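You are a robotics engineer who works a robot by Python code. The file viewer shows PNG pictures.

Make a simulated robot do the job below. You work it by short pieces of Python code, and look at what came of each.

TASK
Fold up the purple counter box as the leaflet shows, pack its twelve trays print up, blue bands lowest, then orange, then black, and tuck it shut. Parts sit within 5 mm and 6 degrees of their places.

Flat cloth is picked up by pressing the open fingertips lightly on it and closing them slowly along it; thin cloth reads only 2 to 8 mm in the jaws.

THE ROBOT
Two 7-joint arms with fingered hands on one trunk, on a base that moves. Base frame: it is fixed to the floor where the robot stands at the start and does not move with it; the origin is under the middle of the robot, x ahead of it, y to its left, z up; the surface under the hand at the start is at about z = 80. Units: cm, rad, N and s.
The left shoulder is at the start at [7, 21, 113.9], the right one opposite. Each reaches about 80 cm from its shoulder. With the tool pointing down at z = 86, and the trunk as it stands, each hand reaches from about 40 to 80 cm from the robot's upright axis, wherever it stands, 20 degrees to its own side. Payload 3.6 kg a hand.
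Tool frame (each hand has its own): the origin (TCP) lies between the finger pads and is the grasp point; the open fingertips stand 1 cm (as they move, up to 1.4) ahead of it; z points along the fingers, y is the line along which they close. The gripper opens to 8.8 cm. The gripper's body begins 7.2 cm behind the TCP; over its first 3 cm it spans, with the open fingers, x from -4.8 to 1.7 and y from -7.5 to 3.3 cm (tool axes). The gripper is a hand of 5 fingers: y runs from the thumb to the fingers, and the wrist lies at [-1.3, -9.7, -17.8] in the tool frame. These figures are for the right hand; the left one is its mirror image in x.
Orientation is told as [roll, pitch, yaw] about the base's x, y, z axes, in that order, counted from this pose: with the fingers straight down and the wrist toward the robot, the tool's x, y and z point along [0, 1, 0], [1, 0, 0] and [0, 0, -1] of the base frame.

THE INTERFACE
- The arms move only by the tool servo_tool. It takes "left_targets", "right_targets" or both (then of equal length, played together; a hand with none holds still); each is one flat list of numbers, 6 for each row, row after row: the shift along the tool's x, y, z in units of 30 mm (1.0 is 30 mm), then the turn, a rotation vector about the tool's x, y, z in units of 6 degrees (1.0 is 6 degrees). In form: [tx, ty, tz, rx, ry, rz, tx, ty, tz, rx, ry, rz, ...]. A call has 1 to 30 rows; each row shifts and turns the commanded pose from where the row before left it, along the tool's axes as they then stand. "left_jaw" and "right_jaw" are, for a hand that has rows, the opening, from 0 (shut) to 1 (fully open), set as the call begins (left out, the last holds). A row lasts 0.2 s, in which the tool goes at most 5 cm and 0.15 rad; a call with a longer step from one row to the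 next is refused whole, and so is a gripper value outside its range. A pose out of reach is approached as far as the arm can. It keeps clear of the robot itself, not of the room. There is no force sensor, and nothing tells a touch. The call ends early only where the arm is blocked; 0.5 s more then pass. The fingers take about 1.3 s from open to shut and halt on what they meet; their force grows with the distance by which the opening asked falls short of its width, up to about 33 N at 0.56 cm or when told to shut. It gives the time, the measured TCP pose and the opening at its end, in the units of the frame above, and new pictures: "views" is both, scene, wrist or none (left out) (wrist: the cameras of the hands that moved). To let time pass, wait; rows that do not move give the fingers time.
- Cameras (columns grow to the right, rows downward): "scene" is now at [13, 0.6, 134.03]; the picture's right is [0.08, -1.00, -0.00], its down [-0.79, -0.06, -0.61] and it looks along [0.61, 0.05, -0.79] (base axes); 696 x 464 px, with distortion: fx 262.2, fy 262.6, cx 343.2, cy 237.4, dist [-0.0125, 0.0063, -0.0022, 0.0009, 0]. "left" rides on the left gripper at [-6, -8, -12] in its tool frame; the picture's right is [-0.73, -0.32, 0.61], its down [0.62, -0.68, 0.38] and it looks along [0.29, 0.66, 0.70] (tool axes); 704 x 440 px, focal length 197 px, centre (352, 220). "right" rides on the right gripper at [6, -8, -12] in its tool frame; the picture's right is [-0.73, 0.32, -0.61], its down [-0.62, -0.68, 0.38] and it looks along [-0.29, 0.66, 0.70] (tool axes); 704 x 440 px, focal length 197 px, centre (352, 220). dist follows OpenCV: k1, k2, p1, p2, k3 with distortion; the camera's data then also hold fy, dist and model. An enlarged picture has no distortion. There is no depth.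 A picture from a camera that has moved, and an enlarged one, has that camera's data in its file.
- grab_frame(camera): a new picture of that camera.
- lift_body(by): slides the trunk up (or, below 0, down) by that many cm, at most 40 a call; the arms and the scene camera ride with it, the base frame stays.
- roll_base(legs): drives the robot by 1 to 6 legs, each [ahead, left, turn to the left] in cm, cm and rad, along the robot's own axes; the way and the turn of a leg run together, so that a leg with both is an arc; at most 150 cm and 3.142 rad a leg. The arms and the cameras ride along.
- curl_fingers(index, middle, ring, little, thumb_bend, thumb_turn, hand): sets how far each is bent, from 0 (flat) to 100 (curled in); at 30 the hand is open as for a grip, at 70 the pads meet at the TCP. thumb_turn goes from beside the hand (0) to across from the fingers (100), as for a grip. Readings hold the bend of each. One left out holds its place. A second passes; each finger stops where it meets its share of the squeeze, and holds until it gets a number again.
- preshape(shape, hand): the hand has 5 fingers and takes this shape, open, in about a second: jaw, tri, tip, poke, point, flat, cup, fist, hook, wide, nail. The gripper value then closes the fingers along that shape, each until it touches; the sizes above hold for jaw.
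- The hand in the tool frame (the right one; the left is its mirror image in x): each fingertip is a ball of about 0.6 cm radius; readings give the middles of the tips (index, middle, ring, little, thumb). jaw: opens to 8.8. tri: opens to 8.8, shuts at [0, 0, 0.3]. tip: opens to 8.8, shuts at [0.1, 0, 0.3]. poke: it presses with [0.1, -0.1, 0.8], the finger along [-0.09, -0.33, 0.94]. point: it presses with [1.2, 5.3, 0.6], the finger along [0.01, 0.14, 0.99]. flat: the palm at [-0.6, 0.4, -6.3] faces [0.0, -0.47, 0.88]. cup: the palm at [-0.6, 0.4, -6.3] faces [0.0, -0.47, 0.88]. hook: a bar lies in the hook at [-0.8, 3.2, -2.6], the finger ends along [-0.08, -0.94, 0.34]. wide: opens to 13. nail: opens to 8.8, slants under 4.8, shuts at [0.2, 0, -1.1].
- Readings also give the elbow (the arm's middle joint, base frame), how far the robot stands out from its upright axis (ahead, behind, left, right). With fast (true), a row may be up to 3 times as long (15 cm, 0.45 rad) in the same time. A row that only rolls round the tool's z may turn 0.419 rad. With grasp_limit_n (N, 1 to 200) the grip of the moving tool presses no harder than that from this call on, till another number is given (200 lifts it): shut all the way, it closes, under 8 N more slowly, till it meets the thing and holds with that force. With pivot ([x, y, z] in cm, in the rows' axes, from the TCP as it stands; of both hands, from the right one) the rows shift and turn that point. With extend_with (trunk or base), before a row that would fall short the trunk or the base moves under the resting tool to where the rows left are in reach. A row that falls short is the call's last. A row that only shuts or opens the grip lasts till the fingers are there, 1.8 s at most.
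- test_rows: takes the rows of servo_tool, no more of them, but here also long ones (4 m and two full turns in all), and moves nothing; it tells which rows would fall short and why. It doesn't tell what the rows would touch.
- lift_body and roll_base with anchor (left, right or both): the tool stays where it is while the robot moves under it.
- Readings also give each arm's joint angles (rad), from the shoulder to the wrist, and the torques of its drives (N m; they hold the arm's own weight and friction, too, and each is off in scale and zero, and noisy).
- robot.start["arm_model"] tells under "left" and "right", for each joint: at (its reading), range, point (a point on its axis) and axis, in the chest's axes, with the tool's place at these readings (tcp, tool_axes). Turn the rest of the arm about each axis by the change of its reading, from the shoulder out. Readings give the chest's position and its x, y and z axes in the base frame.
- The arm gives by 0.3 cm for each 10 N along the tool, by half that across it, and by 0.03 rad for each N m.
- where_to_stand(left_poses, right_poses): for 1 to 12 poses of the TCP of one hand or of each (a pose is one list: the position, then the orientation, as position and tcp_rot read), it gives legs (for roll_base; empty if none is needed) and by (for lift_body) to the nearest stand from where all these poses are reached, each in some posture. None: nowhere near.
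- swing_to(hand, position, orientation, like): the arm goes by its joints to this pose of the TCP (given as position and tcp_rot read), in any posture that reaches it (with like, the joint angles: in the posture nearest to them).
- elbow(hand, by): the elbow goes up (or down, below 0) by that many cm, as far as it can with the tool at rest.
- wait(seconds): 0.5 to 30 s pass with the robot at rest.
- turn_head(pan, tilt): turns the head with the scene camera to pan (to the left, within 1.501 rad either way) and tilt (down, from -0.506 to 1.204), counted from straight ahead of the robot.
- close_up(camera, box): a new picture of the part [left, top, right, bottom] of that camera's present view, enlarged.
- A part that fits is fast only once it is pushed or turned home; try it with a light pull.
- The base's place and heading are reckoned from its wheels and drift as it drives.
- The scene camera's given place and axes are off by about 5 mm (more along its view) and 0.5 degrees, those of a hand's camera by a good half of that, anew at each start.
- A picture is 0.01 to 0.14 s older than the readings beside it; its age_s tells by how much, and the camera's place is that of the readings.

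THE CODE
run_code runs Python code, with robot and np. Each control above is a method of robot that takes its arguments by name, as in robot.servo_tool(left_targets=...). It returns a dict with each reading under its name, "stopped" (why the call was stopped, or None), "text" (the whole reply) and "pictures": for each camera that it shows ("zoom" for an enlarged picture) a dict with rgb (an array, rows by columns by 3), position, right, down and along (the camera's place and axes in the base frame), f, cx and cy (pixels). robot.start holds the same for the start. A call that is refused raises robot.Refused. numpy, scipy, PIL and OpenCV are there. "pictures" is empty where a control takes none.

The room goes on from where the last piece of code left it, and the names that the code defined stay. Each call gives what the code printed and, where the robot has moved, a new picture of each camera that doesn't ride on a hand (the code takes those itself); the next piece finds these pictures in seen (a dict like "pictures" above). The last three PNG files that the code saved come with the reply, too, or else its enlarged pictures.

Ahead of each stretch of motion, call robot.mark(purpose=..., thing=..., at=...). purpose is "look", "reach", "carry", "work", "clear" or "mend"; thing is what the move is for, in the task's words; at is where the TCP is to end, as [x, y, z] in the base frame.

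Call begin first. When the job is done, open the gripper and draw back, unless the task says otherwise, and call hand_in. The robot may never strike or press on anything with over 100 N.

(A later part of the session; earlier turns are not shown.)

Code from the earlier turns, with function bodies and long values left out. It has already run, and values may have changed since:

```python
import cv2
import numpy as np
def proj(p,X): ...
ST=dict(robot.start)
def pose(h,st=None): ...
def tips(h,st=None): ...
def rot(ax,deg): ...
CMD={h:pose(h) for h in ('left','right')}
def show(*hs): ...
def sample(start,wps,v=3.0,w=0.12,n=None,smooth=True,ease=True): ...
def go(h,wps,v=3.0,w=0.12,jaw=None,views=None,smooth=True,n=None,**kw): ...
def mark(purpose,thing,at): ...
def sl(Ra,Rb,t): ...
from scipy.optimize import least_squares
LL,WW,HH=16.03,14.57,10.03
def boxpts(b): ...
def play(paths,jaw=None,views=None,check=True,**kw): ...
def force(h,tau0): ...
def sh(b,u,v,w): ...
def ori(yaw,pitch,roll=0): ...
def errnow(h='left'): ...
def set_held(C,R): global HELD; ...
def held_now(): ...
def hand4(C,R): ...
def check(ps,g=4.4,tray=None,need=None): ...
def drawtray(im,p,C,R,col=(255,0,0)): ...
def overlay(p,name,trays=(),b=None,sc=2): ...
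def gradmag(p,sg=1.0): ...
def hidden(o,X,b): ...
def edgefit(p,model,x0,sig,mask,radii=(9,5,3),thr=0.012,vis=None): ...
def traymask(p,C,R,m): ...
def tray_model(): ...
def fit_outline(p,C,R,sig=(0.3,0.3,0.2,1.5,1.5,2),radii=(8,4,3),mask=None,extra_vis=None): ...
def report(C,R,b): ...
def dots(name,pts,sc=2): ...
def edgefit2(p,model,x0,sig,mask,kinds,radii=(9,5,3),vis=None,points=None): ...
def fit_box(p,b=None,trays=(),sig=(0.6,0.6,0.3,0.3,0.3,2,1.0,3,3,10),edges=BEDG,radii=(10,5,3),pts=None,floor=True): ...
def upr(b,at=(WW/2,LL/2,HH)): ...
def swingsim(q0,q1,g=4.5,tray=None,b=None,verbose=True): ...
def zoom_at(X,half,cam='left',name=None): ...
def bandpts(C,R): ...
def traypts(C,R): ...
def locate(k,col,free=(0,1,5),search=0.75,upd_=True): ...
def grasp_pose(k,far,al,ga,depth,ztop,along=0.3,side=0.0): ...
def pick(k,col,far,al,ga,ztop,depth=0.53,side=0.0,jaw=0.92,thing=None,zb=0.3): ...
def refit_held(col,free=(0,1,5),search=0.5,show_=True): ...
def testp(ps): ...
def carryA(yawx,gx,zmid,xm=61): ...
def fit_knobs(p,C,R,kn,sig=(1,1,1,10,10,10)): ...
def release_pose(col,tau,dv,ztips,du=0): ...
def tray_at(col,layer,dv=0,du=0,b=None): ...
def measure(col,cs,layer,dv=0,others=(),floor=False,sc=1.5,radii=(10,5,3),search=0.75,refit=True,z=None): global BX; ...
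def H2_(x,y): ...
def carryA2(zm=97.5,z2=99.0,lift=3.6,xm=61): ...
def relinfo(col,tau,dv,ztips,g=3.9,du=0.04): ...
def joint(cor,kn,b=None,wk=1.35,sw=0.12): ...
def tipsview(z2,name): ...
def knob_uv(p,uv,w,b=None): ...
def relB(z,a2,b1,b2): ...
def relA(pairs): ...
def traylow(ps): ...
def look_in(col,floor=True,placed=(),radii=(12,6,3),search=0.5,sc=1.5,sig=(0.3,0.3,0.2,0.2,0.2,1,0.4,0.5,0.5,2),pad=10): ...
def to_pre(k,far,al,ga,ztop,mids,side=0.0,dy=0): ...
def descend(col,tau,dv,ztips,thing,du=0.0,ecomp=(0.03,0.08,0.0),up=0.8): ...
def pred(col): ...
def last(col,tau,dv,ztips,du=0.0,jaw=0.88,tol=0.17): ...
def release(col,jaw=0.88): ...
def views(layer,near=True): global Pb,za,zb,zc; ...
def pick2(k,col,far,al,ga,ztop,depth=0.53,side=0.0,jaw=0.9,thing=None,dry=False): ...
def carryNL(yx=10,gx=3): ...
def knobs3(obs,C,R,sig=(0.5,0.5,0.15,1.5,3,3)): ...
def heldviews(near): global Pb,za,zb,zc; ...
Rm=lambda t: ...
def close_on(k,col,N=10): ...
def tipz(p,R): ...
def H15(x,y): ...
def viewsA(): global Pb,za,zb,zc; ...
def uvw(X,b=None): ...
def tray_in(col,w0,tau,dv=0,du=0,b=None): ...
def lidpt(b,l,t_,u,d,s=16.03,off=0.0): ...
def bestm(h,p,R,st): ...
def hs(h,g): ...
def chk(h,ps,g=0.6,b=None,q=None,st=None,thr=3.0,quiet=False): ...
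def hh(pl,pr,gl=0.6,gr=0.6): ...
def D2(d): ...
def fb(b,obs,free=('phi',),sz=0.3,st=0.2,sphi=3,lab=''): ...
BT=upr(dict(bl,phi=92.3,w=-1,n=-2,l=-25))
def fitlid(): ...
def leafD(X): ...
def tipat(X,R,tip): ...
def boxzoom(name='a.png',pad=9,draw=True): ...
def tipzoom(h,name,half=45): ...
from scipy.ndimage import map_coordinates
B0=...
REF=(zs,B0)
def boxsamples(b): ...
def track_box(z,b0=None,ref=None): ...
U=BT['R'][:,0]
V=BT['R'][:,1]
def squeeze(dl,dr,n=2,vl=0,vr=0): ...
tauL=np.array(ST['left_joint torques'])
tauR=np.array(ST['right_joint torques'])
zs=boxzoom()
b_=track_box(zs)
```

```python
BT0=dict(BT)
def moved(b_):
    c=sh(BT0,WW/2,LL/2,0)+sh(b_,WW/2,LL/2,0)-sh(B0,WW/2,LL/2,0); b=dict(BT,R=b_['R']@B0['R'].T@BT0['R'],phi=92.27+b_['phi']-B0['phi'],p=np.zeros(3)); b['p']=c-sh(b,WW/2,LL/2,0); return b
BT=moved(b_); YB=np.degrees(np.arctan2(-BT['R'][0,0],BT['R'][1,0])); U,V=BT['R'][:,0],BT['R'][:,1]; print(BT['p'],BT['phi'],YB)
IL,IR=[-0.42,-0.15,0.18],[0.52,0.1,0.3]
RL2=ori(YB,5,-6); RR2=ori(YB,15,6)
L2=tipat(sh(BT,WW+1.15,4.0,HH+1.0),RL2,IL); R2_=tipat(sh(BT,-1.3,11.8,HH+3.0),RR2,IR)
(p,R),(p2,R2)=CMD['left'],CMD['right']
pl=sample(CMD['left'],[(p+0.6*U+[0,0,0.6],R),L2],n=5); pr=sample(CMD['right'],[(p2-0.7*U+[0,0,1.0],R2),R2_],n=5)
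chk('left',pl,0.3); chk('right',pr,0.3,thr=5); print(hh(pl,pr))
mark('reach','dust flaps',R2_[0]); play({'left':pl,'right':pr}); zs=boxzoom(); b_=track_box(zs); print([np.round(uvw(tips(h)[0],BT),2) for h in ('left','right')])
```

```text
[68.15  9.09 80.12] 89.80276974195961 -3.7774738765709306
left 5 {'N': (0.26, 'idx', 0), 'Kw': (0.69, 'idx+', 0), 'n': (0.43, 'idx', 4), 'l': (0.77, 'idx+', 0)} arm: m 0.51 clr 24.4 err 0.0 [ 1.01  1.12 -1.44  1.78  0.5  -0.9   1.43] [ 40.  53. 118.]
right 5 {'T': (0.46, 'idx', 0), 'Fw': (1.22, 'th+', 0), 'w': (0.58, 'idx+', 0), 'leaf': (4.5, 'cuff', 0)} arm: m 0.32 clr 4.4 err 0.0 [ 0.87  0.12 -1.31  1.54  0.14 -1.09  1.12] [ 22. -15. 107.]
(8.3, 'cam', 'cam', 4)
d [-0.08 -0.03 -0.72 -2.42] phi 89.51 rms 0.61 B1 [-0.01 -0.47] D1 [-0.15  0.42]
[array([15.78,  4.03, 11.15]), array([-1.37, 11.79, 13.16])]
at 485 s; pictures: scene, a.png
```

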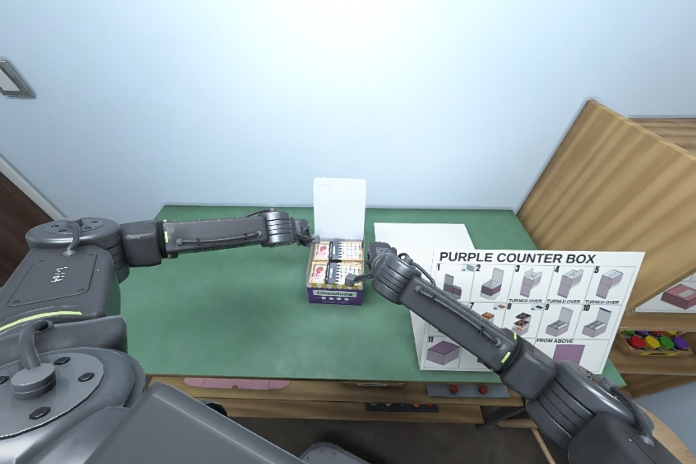

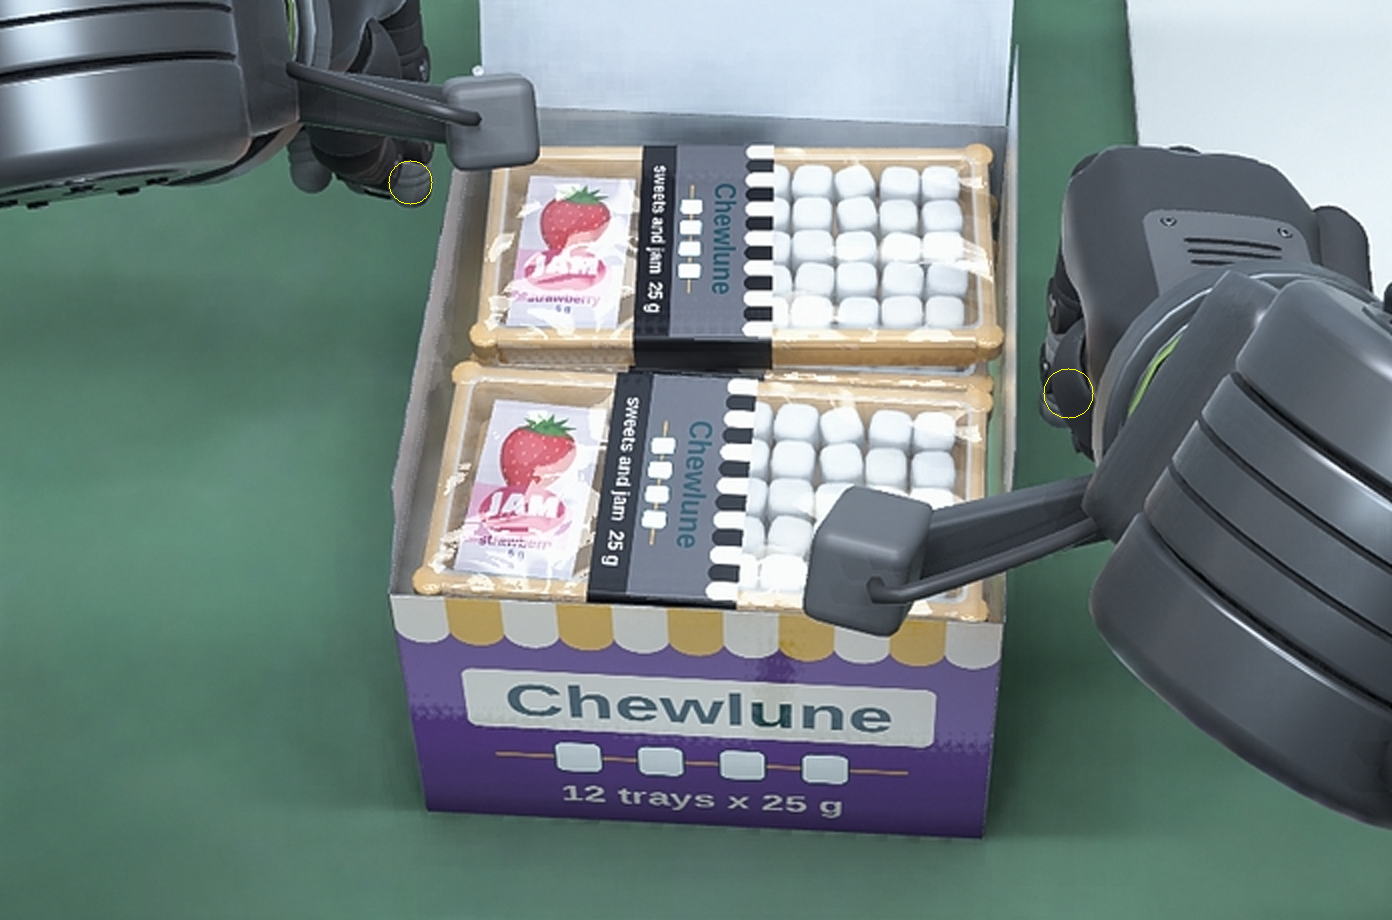

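```python
BT=moved(b_); YB=np.degrees(np.arctan2(-BT['R'][0,0],BT['R'][1,0])); U,V=BT['R'][:,0],BT['R'][:,1]
cor=[(zs,(0,0,HH),H2_(1008,127)),(zs,(WW,LL,HH),H2_(391,594)),(zs,(0,LL,HH),H2_(1004,621)),(zs,(WW,LL,0),H2_(426,810)),(zs,(0,LL,0),H2_(982,837))]
kn=[('A6',zs,(-1,-1),H2_(979,156)),('A6',zs,(1,1),H2_(484,337)),('A6',zs,(-1,1),H2_(990,337)),('B6',zs,(1,-1),H2_(465,374)),('B6',zs,(-1,-1),H2_(978,398)),('B6',zs,(1,1),H2_(426,578)),('B6',zs,(-1,1),H2_(973,607))]
bj=joint(cor,kn,b=BT); print(bj['phi'],bj['p'])
P=boxpts(BT); zl=zoom_at([P['B1'],P['A1'],sh(BT,WW,12,HH),sh(BT,0,12,HH)],10); overlay(zl,'a.png',[],BT,sc=2)
zr=zoom_at([P['D1'],P['A1'],P['C1'],P['B1']],10,cam='right'); overlay(zr,'b.png',[],BT,sc=2)
```

```text
[-0.03 -0.01 -0.17  0.3  -0.02  0.34 -0.21 -0.05] {'A6': array([7.14, 4.07, 2.88]), 'B6': array([ 7.27, 12.04, -0.43])}
[-0.3  0.5 -0.3 -0.1 -0.3  0.1  0.8 -0.   0.  -0.2  0.4  0.3 -0.7 -0.3  0.3 -0.  -0.6 -0.4  0.2 -0.2 -0.1  0.3  0.5  0.1  1.3 -1. ]
89.63661075764948 [68.14  9.13 79.91]
at 488 s; pictures: a.png, b.png
```

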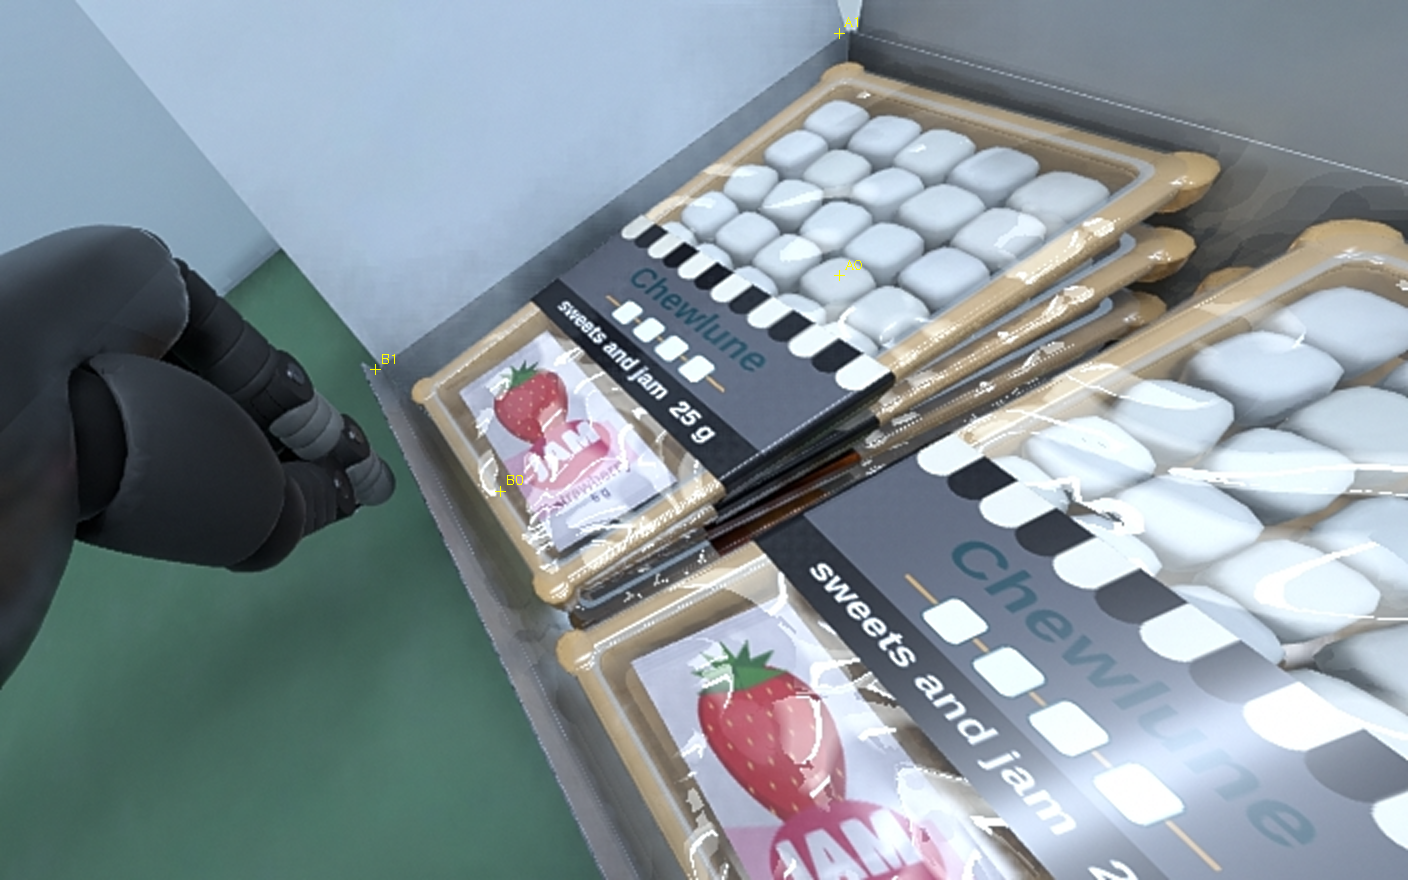

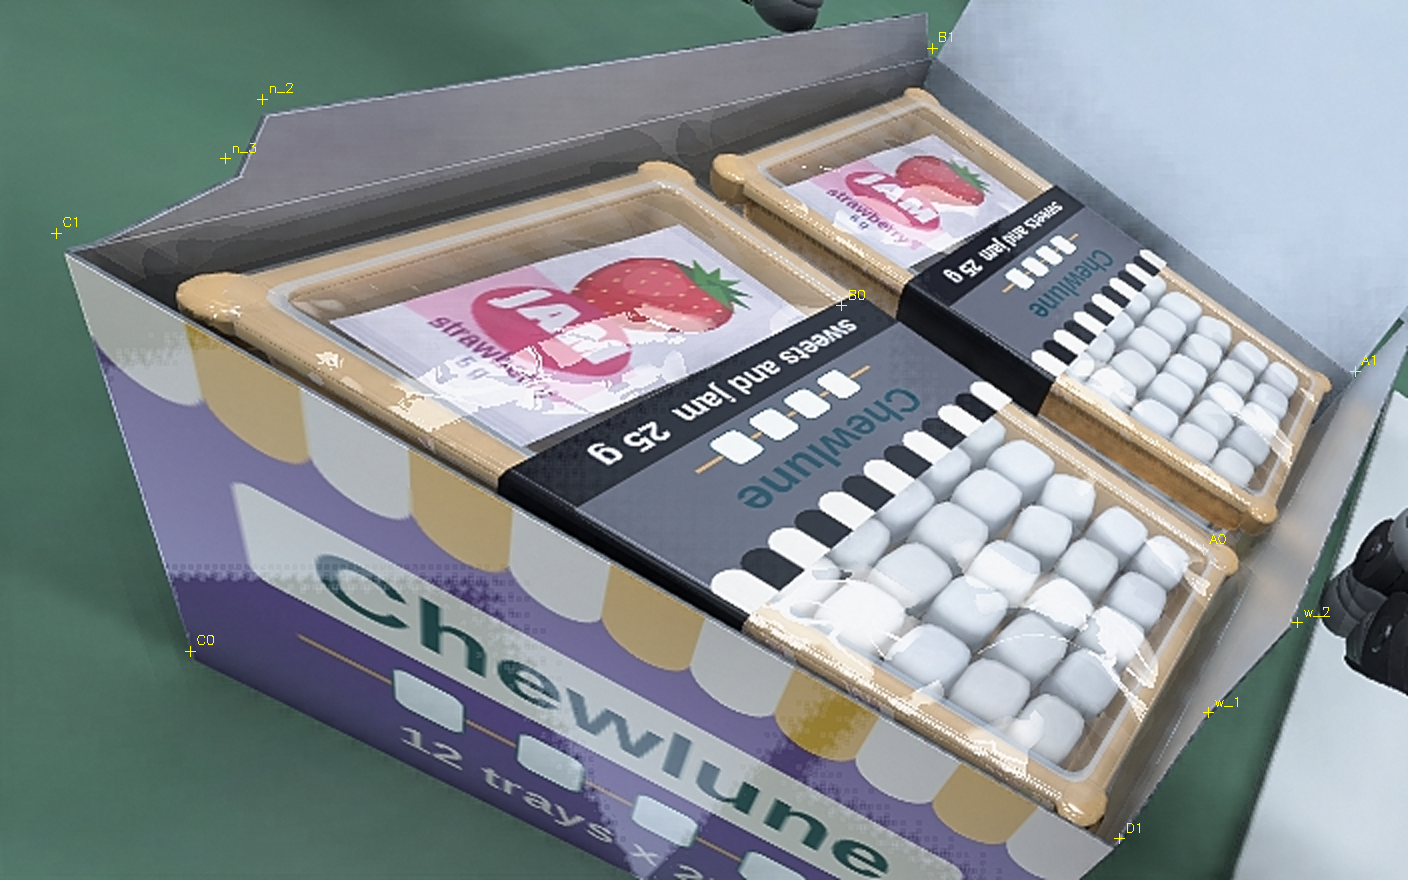

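```python
br=fb(BT,[(zr,D2(dict(C1=(66,254),B1=(934,59),D1=(1113,849),n_2=(267,115),C0=(193,656),w_2=(1292,628))))],free=('w','n'),lab='right')
bl=fb(BT,[(zl,D2(dict(A1=(849,34),n_1=(362,364))))],free=(),sz=0.1,st=0.05,lab='left')
def ballpath(d,ths): return [(d*np.sin(np.radians(a))-0.63*np.cos(np.radians(a)),d*np.cos(np.radians(a))+0.63*np.sin(np.radians(a))) for a in ths]
eL=errnow('left')[0]*0.5; eR=errnow('right')[0]*0.5; print(eL,eR)
ths=[0,22,45,68,90]
wl=[tipat(sh(BT,WW-a,4.0,HH+c)-eL,ori(YB,5,r_),IL) for (a,c),r_ in zip(ballpath(1.0,ths),(-5,-3,0,3,6))]
wr=[tipat(sh(BT,a,11.8,HH+c)-eR,ori(YB,15,r_),IR) for (a,c),r_ in zip(ballpath(3.0,ths),(6,5,3,1,0))]
pl=sample(CMD['left'],wl,n=9); pr=sample(CMD['right'],wr,n=9); chk('left',pl,0.3,b=dict(BT,n=90)); chk('right',pr,0.3,b=dict(BT,w=90),thr=5); print(hh(pl,pr))
```

```text
right A0 [68.04  8.97 79.86] yaw -4.23 tilt [0.01 0.09] {'w': '-1.45+-0.87', 'n': '-3.24+-0.97'} [('C1', 2.3), ('B1', 0.8), ('D1', 0.5), ('n_2', 0.1), ('C0', 1.5), ('w_2', 3.3)]
left A0 [67.94  8.97 80.06] yaw -4.40 tilt [0. 0.] {} [('A1', 0.2), ('n_1', 0.2)]
[0.02 0.02 0.04] [-0.03  0.    0.05]
left 9 {'N': (0.1, 'mid', 8), 'Kw': (2.73, 'idx+', 8), 'n': (-0.08, 'idx', 8), 'l': (2.18, 'idx+', 8)} arm: m 0.24 clr 21.2 err 0.0 [ 1.05  0.97 -1.47  1.75  0.45 -1.17  1.38] [ 42.  49. 117.]
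right 9 {'T': (0.31, 'ring', 8), 'Fw': (2.56, 'th+', 8), 'w': (-0.05, 'th', 8)} arm: m 0.25 clr 6.1 err 0.0 [ 0.85 -0.06 -1.38  1.37  0.02 -1.16  1.16] [ 23. -10. 106.]
(1.3, 'cam', 'palm', 8)
at 488 s; pictures: none, as the robot has not moved
```

```python
wl=[tipat(sh(BT,WW-a,4.0,HH+c-0.03)-eL-0.05*U,ori(YB+y_,5,r_),IL) for (a,c),r_,y_ in zip(ballpath(1.0,ths),(-5,-3,0,3,5),(-6,-11,-15,-19,-21))]
wr=[tipat(sh(BT,a,11.8,HH+c-0.03)-eR,ori(YB,15,r_),IR) for (a,c),r_ in zip(ballpath(3.0,ths),(6,5,3,1,0))]
pl=sample(CMD['left'],wl,n=9); pr=sample(CMD['right'],wr,n=9); chk('left',pl,0.3,b=dict(BT,n=90)); chk('right',pr,0.3,b=dict(BT,w=90),thr=5); c_=hh(pl,pr); print(c_)
assert c_[0]>3
tauL=np.array(ST['left_joint torques']); tauR=np.array(ST['right_joint torques'])
mark('work','dust flaps',wr[-1][0]); play({'left':pl,'right':pr}); show('left'); show('right')
print([np.round([uvw(X,BT) for X in tips(h)[[0,1,4]]],2).tolist() for h in ('left','right')]); print(force('left',tauL).round(1),force('right',tauR).round(1))
zs=boxzoom(); P=boxpts(BT)
zl=zoom_at([P['B1'],P['C1'],sh(BT,WW-3,8,HH)],14); overlay(zl,'b.png',[],BT,sc=2)
zr=zoom_at([P['D1'],P['A1'],P['C1'],P['B1']],10,cam='right'); overlay(zr,'c.png',[],BT,sc=2)
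```

```text
left 9 {'N': (-0.06, 'mid', 8), 'Kw': (2.41, 'mid+', 8), 'n': (-0.11, 'idx', 8), 'l': (1.68, 'ring+', 8)} arm: m 0.53 clr 25.5 err 0.0 [ 1.08  1.07 -1.51  1.74  0.55 -0.82  1.05] [ 41.  51. 118.]
right 9 {'T': (0.29, 'ring', 8), 'Fw': (2.54, 'th+', 8), 'w': (-0.08, 'th', 8)} arm: m 0.25 clr 6.1 err 0.0 [ 0.85 -0.06 -1.38  1.36  0.02 -1.16  1.16] [ 23. -10. 106.]
(3.8, 'cam', 'cam', 8)
left p [65.38 23.1  91.05] z [ 0.11  0.04 -0.99] y [ 0.9  -0.42  0.09] err [ 0.04 -0.04  0.11] 0.3deg gap 0.0 q [ 1.07  1.07 -1.5   1.74  0.55 -0.82  1.04]
right p [56.29 12.43 91.13] z [ 0.26 -0.02 -0.97] y [ 0.96 -0.06  0.26] err [-0.09  0.02  0.17] 0.4deg gap 0.0 q [ 0.93 -0.04 -1.47  1.38  0.07 -1.16  1.24]
[[[13.5, 4.05, 10.64], [14.51, 2.93, 10.55], [13.99, 3.44, 11.02]], [[2.95, 11.8, 10.78], [1.5, 11.74, 10.78], [2.27, 12.11, 10.86]]]
[ 2.5 -2.  -4.1] [ 0.6  0.5 -2.1]
at 495 s; pictures: scene, a.png, b.png, c.png
```

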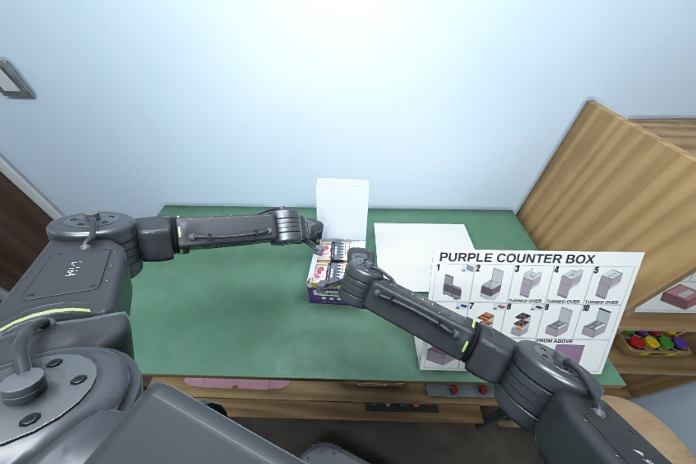

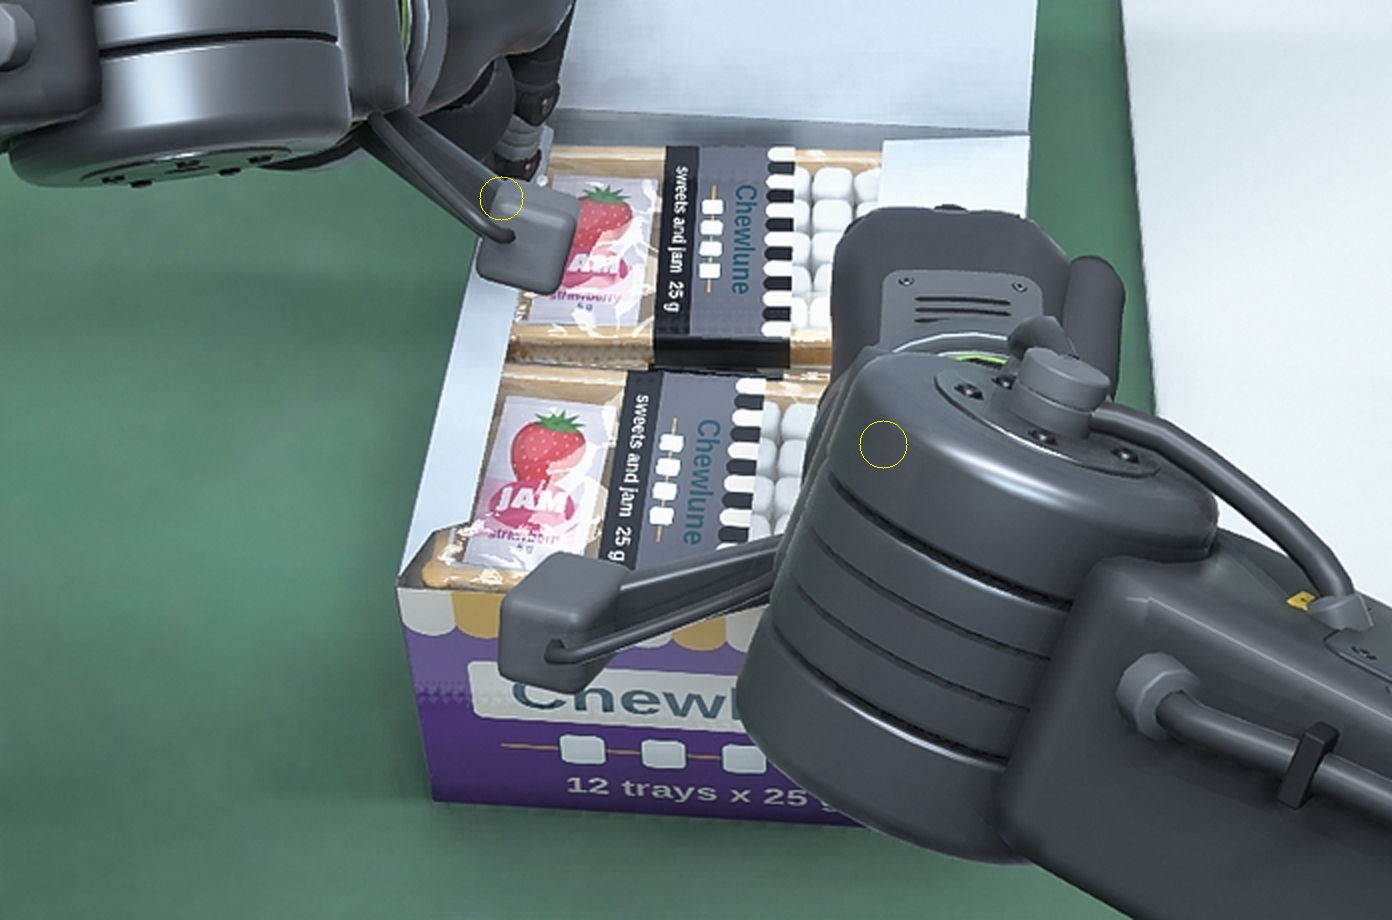

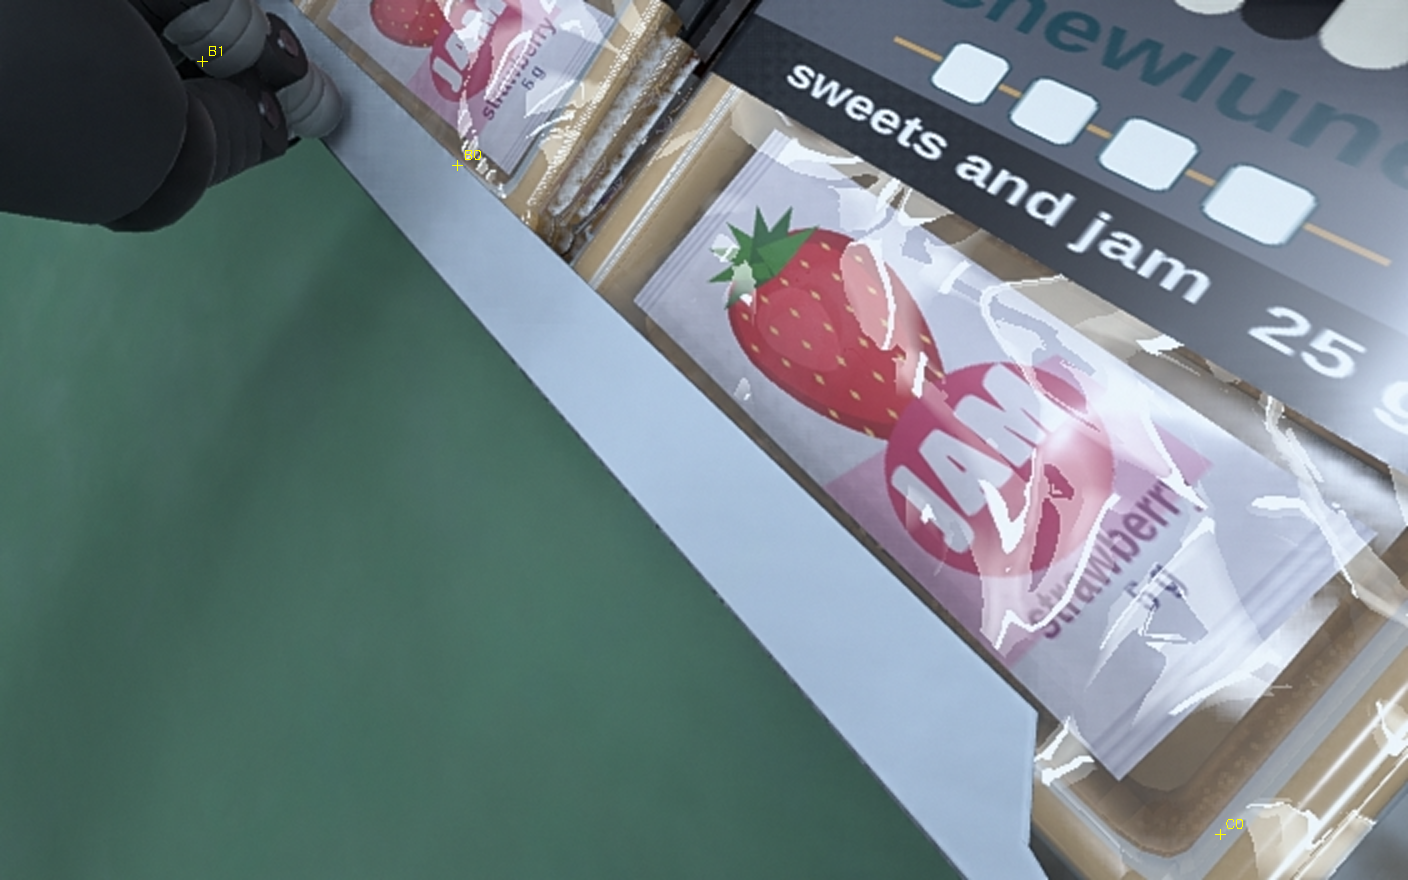

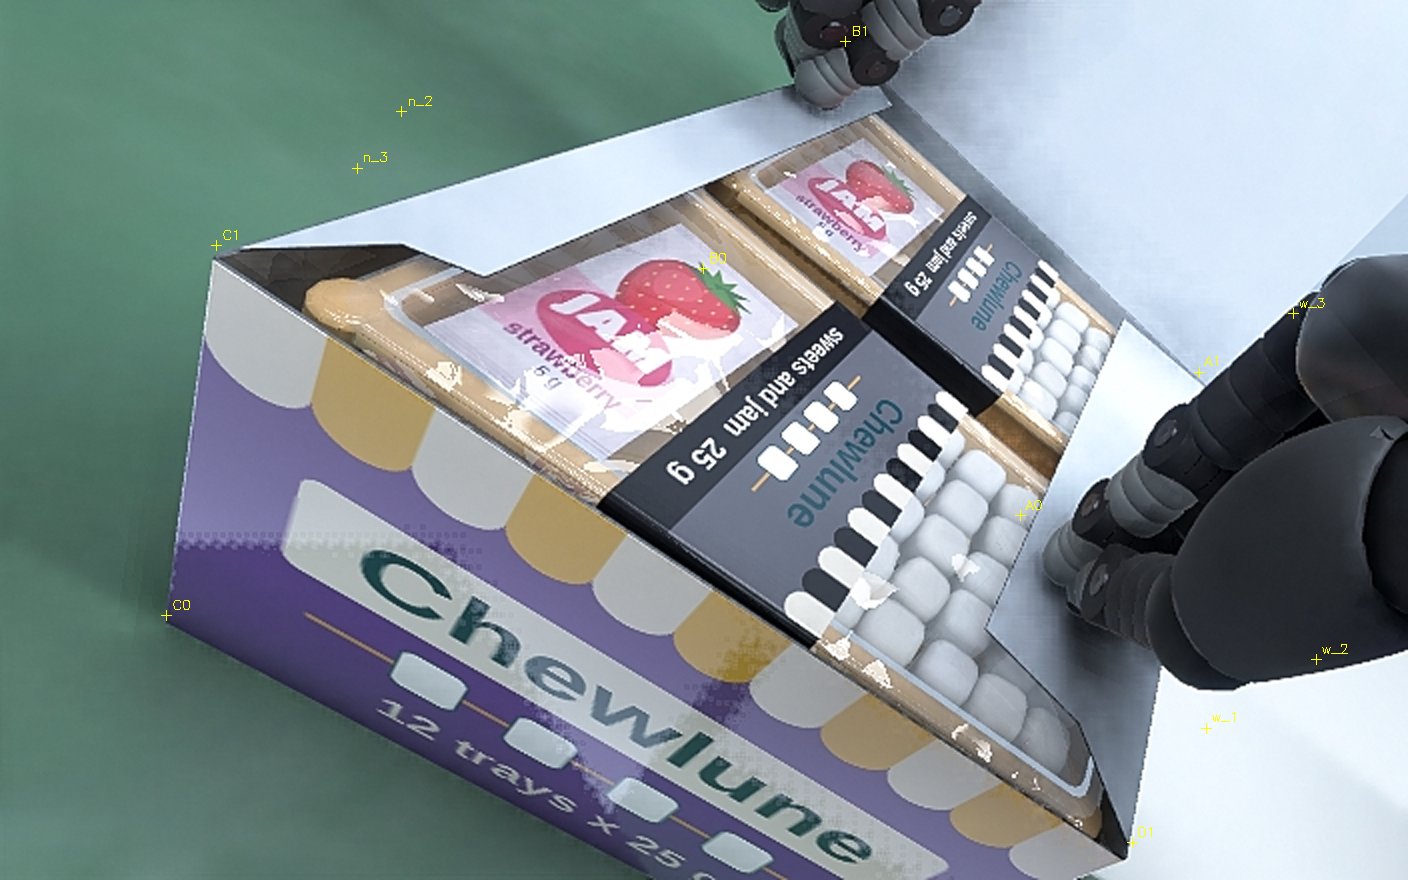

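```python
b_=track_box(zs,); 
bs=fb(dict(BT,w=88,n=80),[(zs,D2(dict(A1=(1030,134),C1=(398,587),C0=(434,800),w_3=(883,141),n_2=(471,521),n_1=(553,128))))],free=('phi','w','n'),lab='scene')
br=fb(dict(BT,w=88,n=80),[(zr,D2(dict(C1=(214,258),D1=(1127,859),n_2=(483,275),n_1=(893,104),C0=(168,621),w_2=(987,630),w_3=(1124,319))))],free=('phi','w','n'),lab='right')
P=boxpts(BT); z1=zoom_at([P['l_1'],P['l_2'],P['t_2'],P['A1'],P['C0']],8,cam='scene'); overlay(z1,'a.png',[],None,sc=2)
```

```text
d [-0.15 -0.44 -1.15 -4.75] phi 87.18 rms 1.32 B1 [-0.06 -1.27] D1 [-0.23  0.39]
scene A0 [67.67  8.44 80.22] yaw -4.93 tilt [ 0.15 -0.11] {'phi': '88.86+-0.57', 'w': '87.11+-1.38', 'n': '88.08+-3.70'} [('A1', 0.3), ('C1', 0.3), ('C0', 1.1), ('w_3', 1.1), ('n_2', 0.7), ('n_1', 0.6)]
right A0 [67.88  8.35 80.04] yaw -4.62 tilt [-0.08 -0.17] {'phi': '88.05+-0.27', 'w': '89.71+-0.99', 'n': '87.49+-1.64'} [('C1', 0.2), ('D1', 0.6), ('n_2', 0.2), ('n_1', 1.1), ('C0', 0.1), ('w_2', 1.1), ('w_3', 1.0)]
at 497 s; pictures: a.png
```

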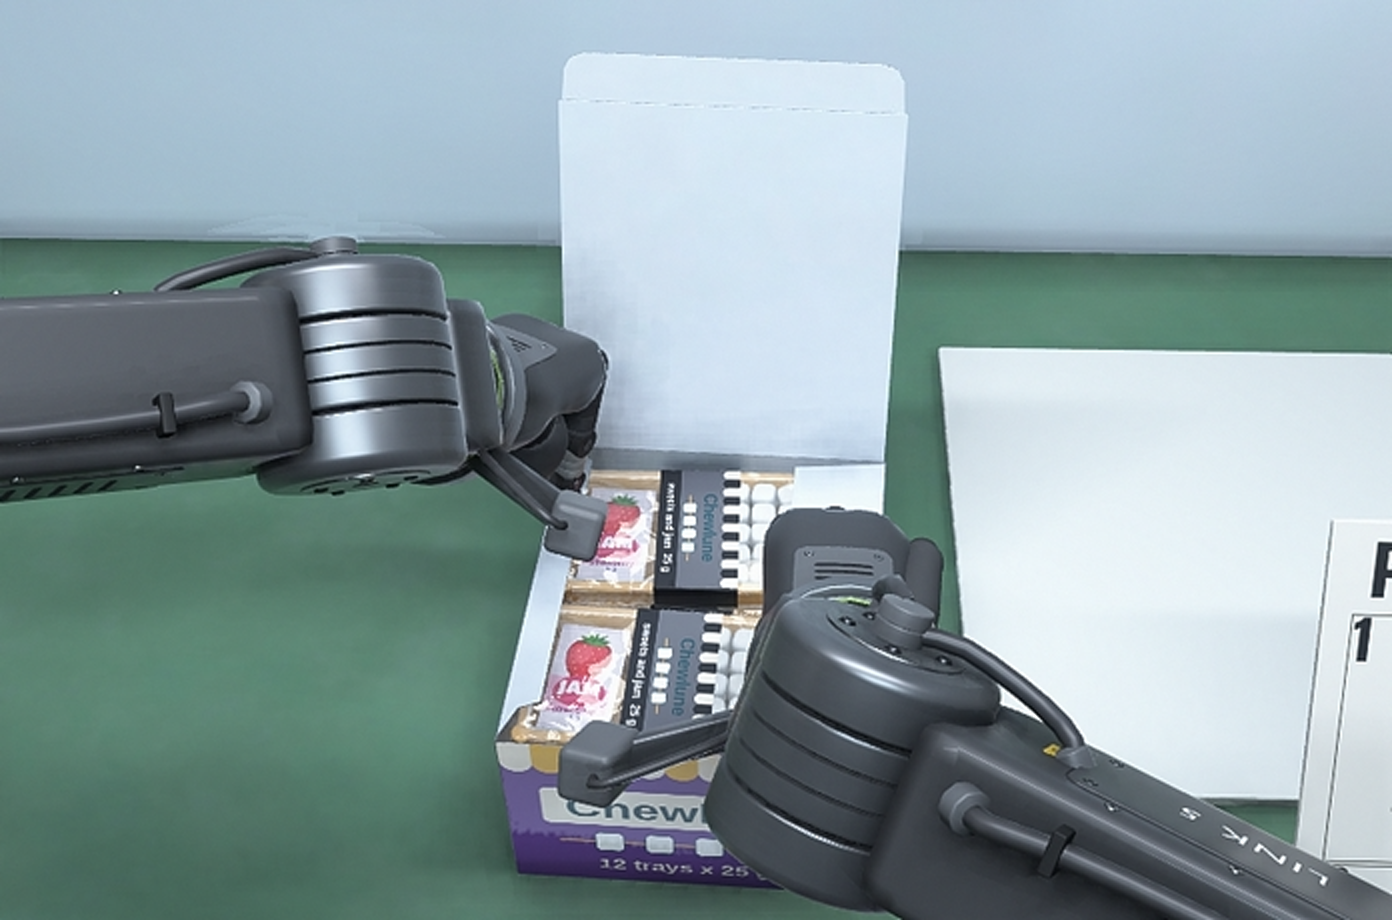

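```python
BT=upr(dict(br,l=-21)); BT['p'][2]=80.08; YB=np.degrees(np.arctan2(-BT['R'][0,0],BT['R'][1,0])); U,V=BT['R'][:,0],BT['R'][:,1]
p,R=CMD['left']; mark('clear','dust flaps',p+[0,0,5]+1.0*U+0.8*V)
go('left',[(p+[0,0,1.8]+0.3*U,R),(p+[0,0,5.0]+1.0*U+0.8*V,ori(YB-15,3,0))],v=2.5); t0=ST['time']
P=boxpts(BT); zr=zoom_at([P['C1'],P['B1'],sh(BT,WW,8,HH+2),sh(BT,WW-3,14,HH)],14,cam='right'); overlay(zr,'a.png',[],BT,sc=2)
zl=zoom_at([P['B1'],P['C1'],sh(BT,WW-3,8,HH)],14); overlay(zl,'b.png',[],BT,sc=2)
```

```text
at 501 s; pictures: scene, a.png, b.png
```

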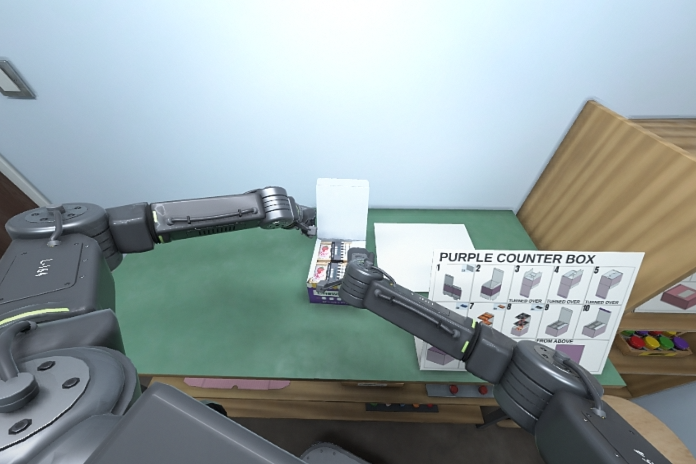

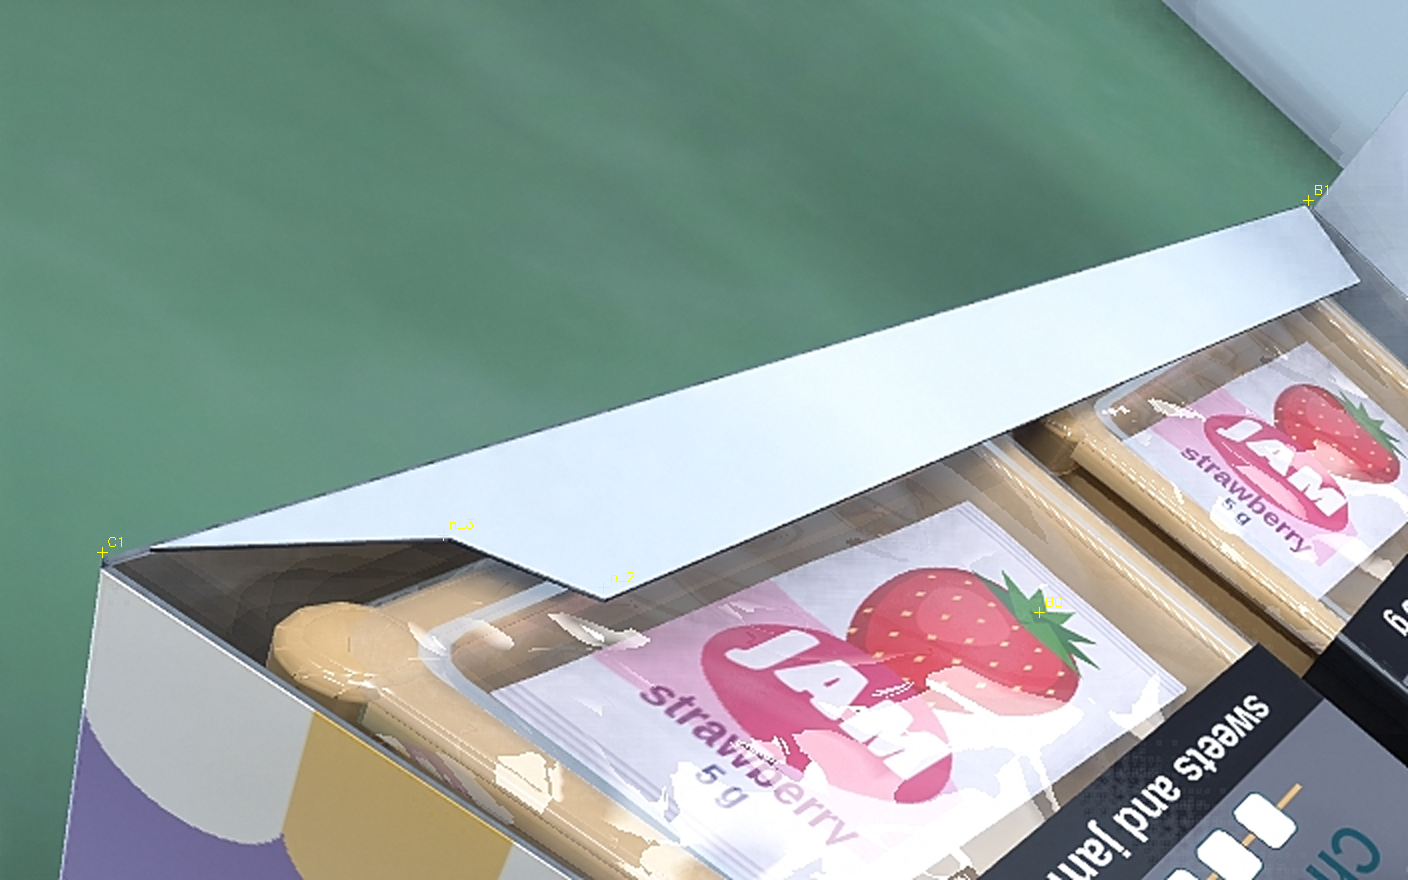

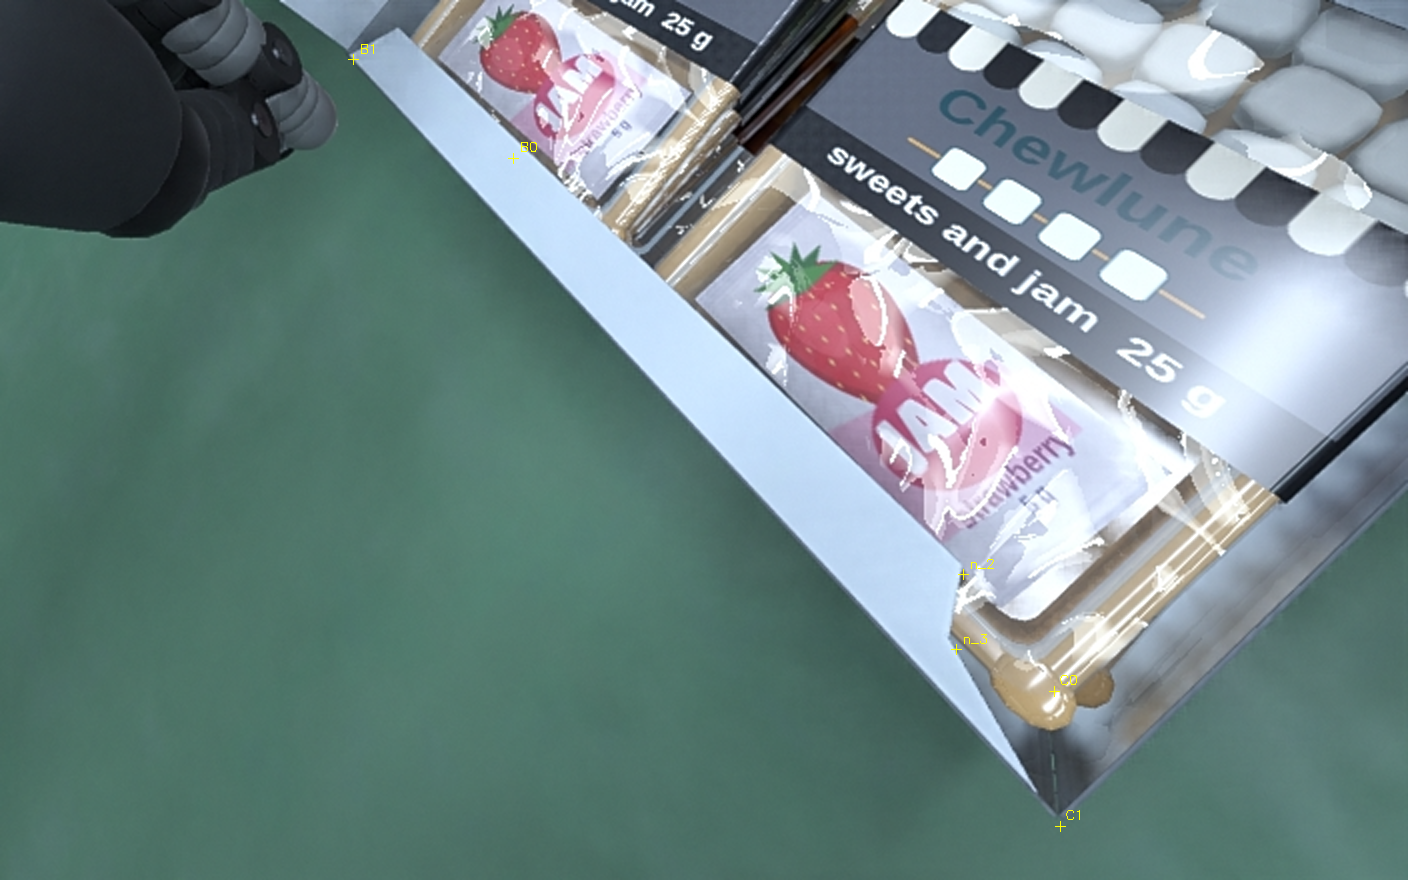

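```python
RL3=ori(YB-5,5,-15); L3=tipat(sh(BT,WW+0.6+0.6,14.2,7.8),RL3,IL)
p,R=CMD['left']; p2,R2=CMD['right']; R3=(sh(BT,-2.0,13.5,HH+4.5),ori(YB,20,6))
pl=sample(CMD['left'],[(sh(BT,WW+2.6,10.0,13.2),sl(R,RL3,0.6)),(L3[0]+0.5*U+[0,0,2.0],RL3),L3],n=8)
pr=sample(CMD['right'],[(p2+[0,0,1.8]-0.4*U,R2),R3],n=5); pr+= [pr[-1]]*3
chk('left',pl,0.3); chk('right',pr,0.3,thr=5); print(hh(pl,pr))
mark('mend','purple counter box',L3[0]); play({'left':pl,'right':pr}); zs=boxzoom(); print([np.round(uvw(tips(h)[0],BT),2) for h in ('left','right')])
zl=tipzoom('left','b.png',70); P=boxpts(BT); zr=zoom_at([P['D1'],P['A1'],P['C1'],P['B1']],10,cam='right'); overlay(zr,'c.png',[],BT,sc=2)
```

```text
left 8 {'N': (0.47, 'idx', 7), 'Fw': (1.49, 'th+', 7), 'n': (0.73, 'idx+', 7)} arm: m 0.42 clr 26.3 err 0.0 [ 0.78  1.29 -1.46  2.03  0.18 -0.71  1.74] [ 35.  57. 118.]
right 8 {'T': (1.28, 'ring', 0), 'Fw': (3.37, 'th+', 0), 'w': (0.91, 'th', 0)} arm: m 0.24 clr 8.0 err 0.0 [ 0.92  0.19 -1.42  1.66  0.05 -1.12  1.29] [ 21. -17. 108.]
(4.7, 'cam', 'cam', 1)
[array([15.7 , 14.27,  7.7 ]), array([-1.46, 13.22, 14.31])]
at 508 s; pictures: scene, a.png, b.png, c.png
```

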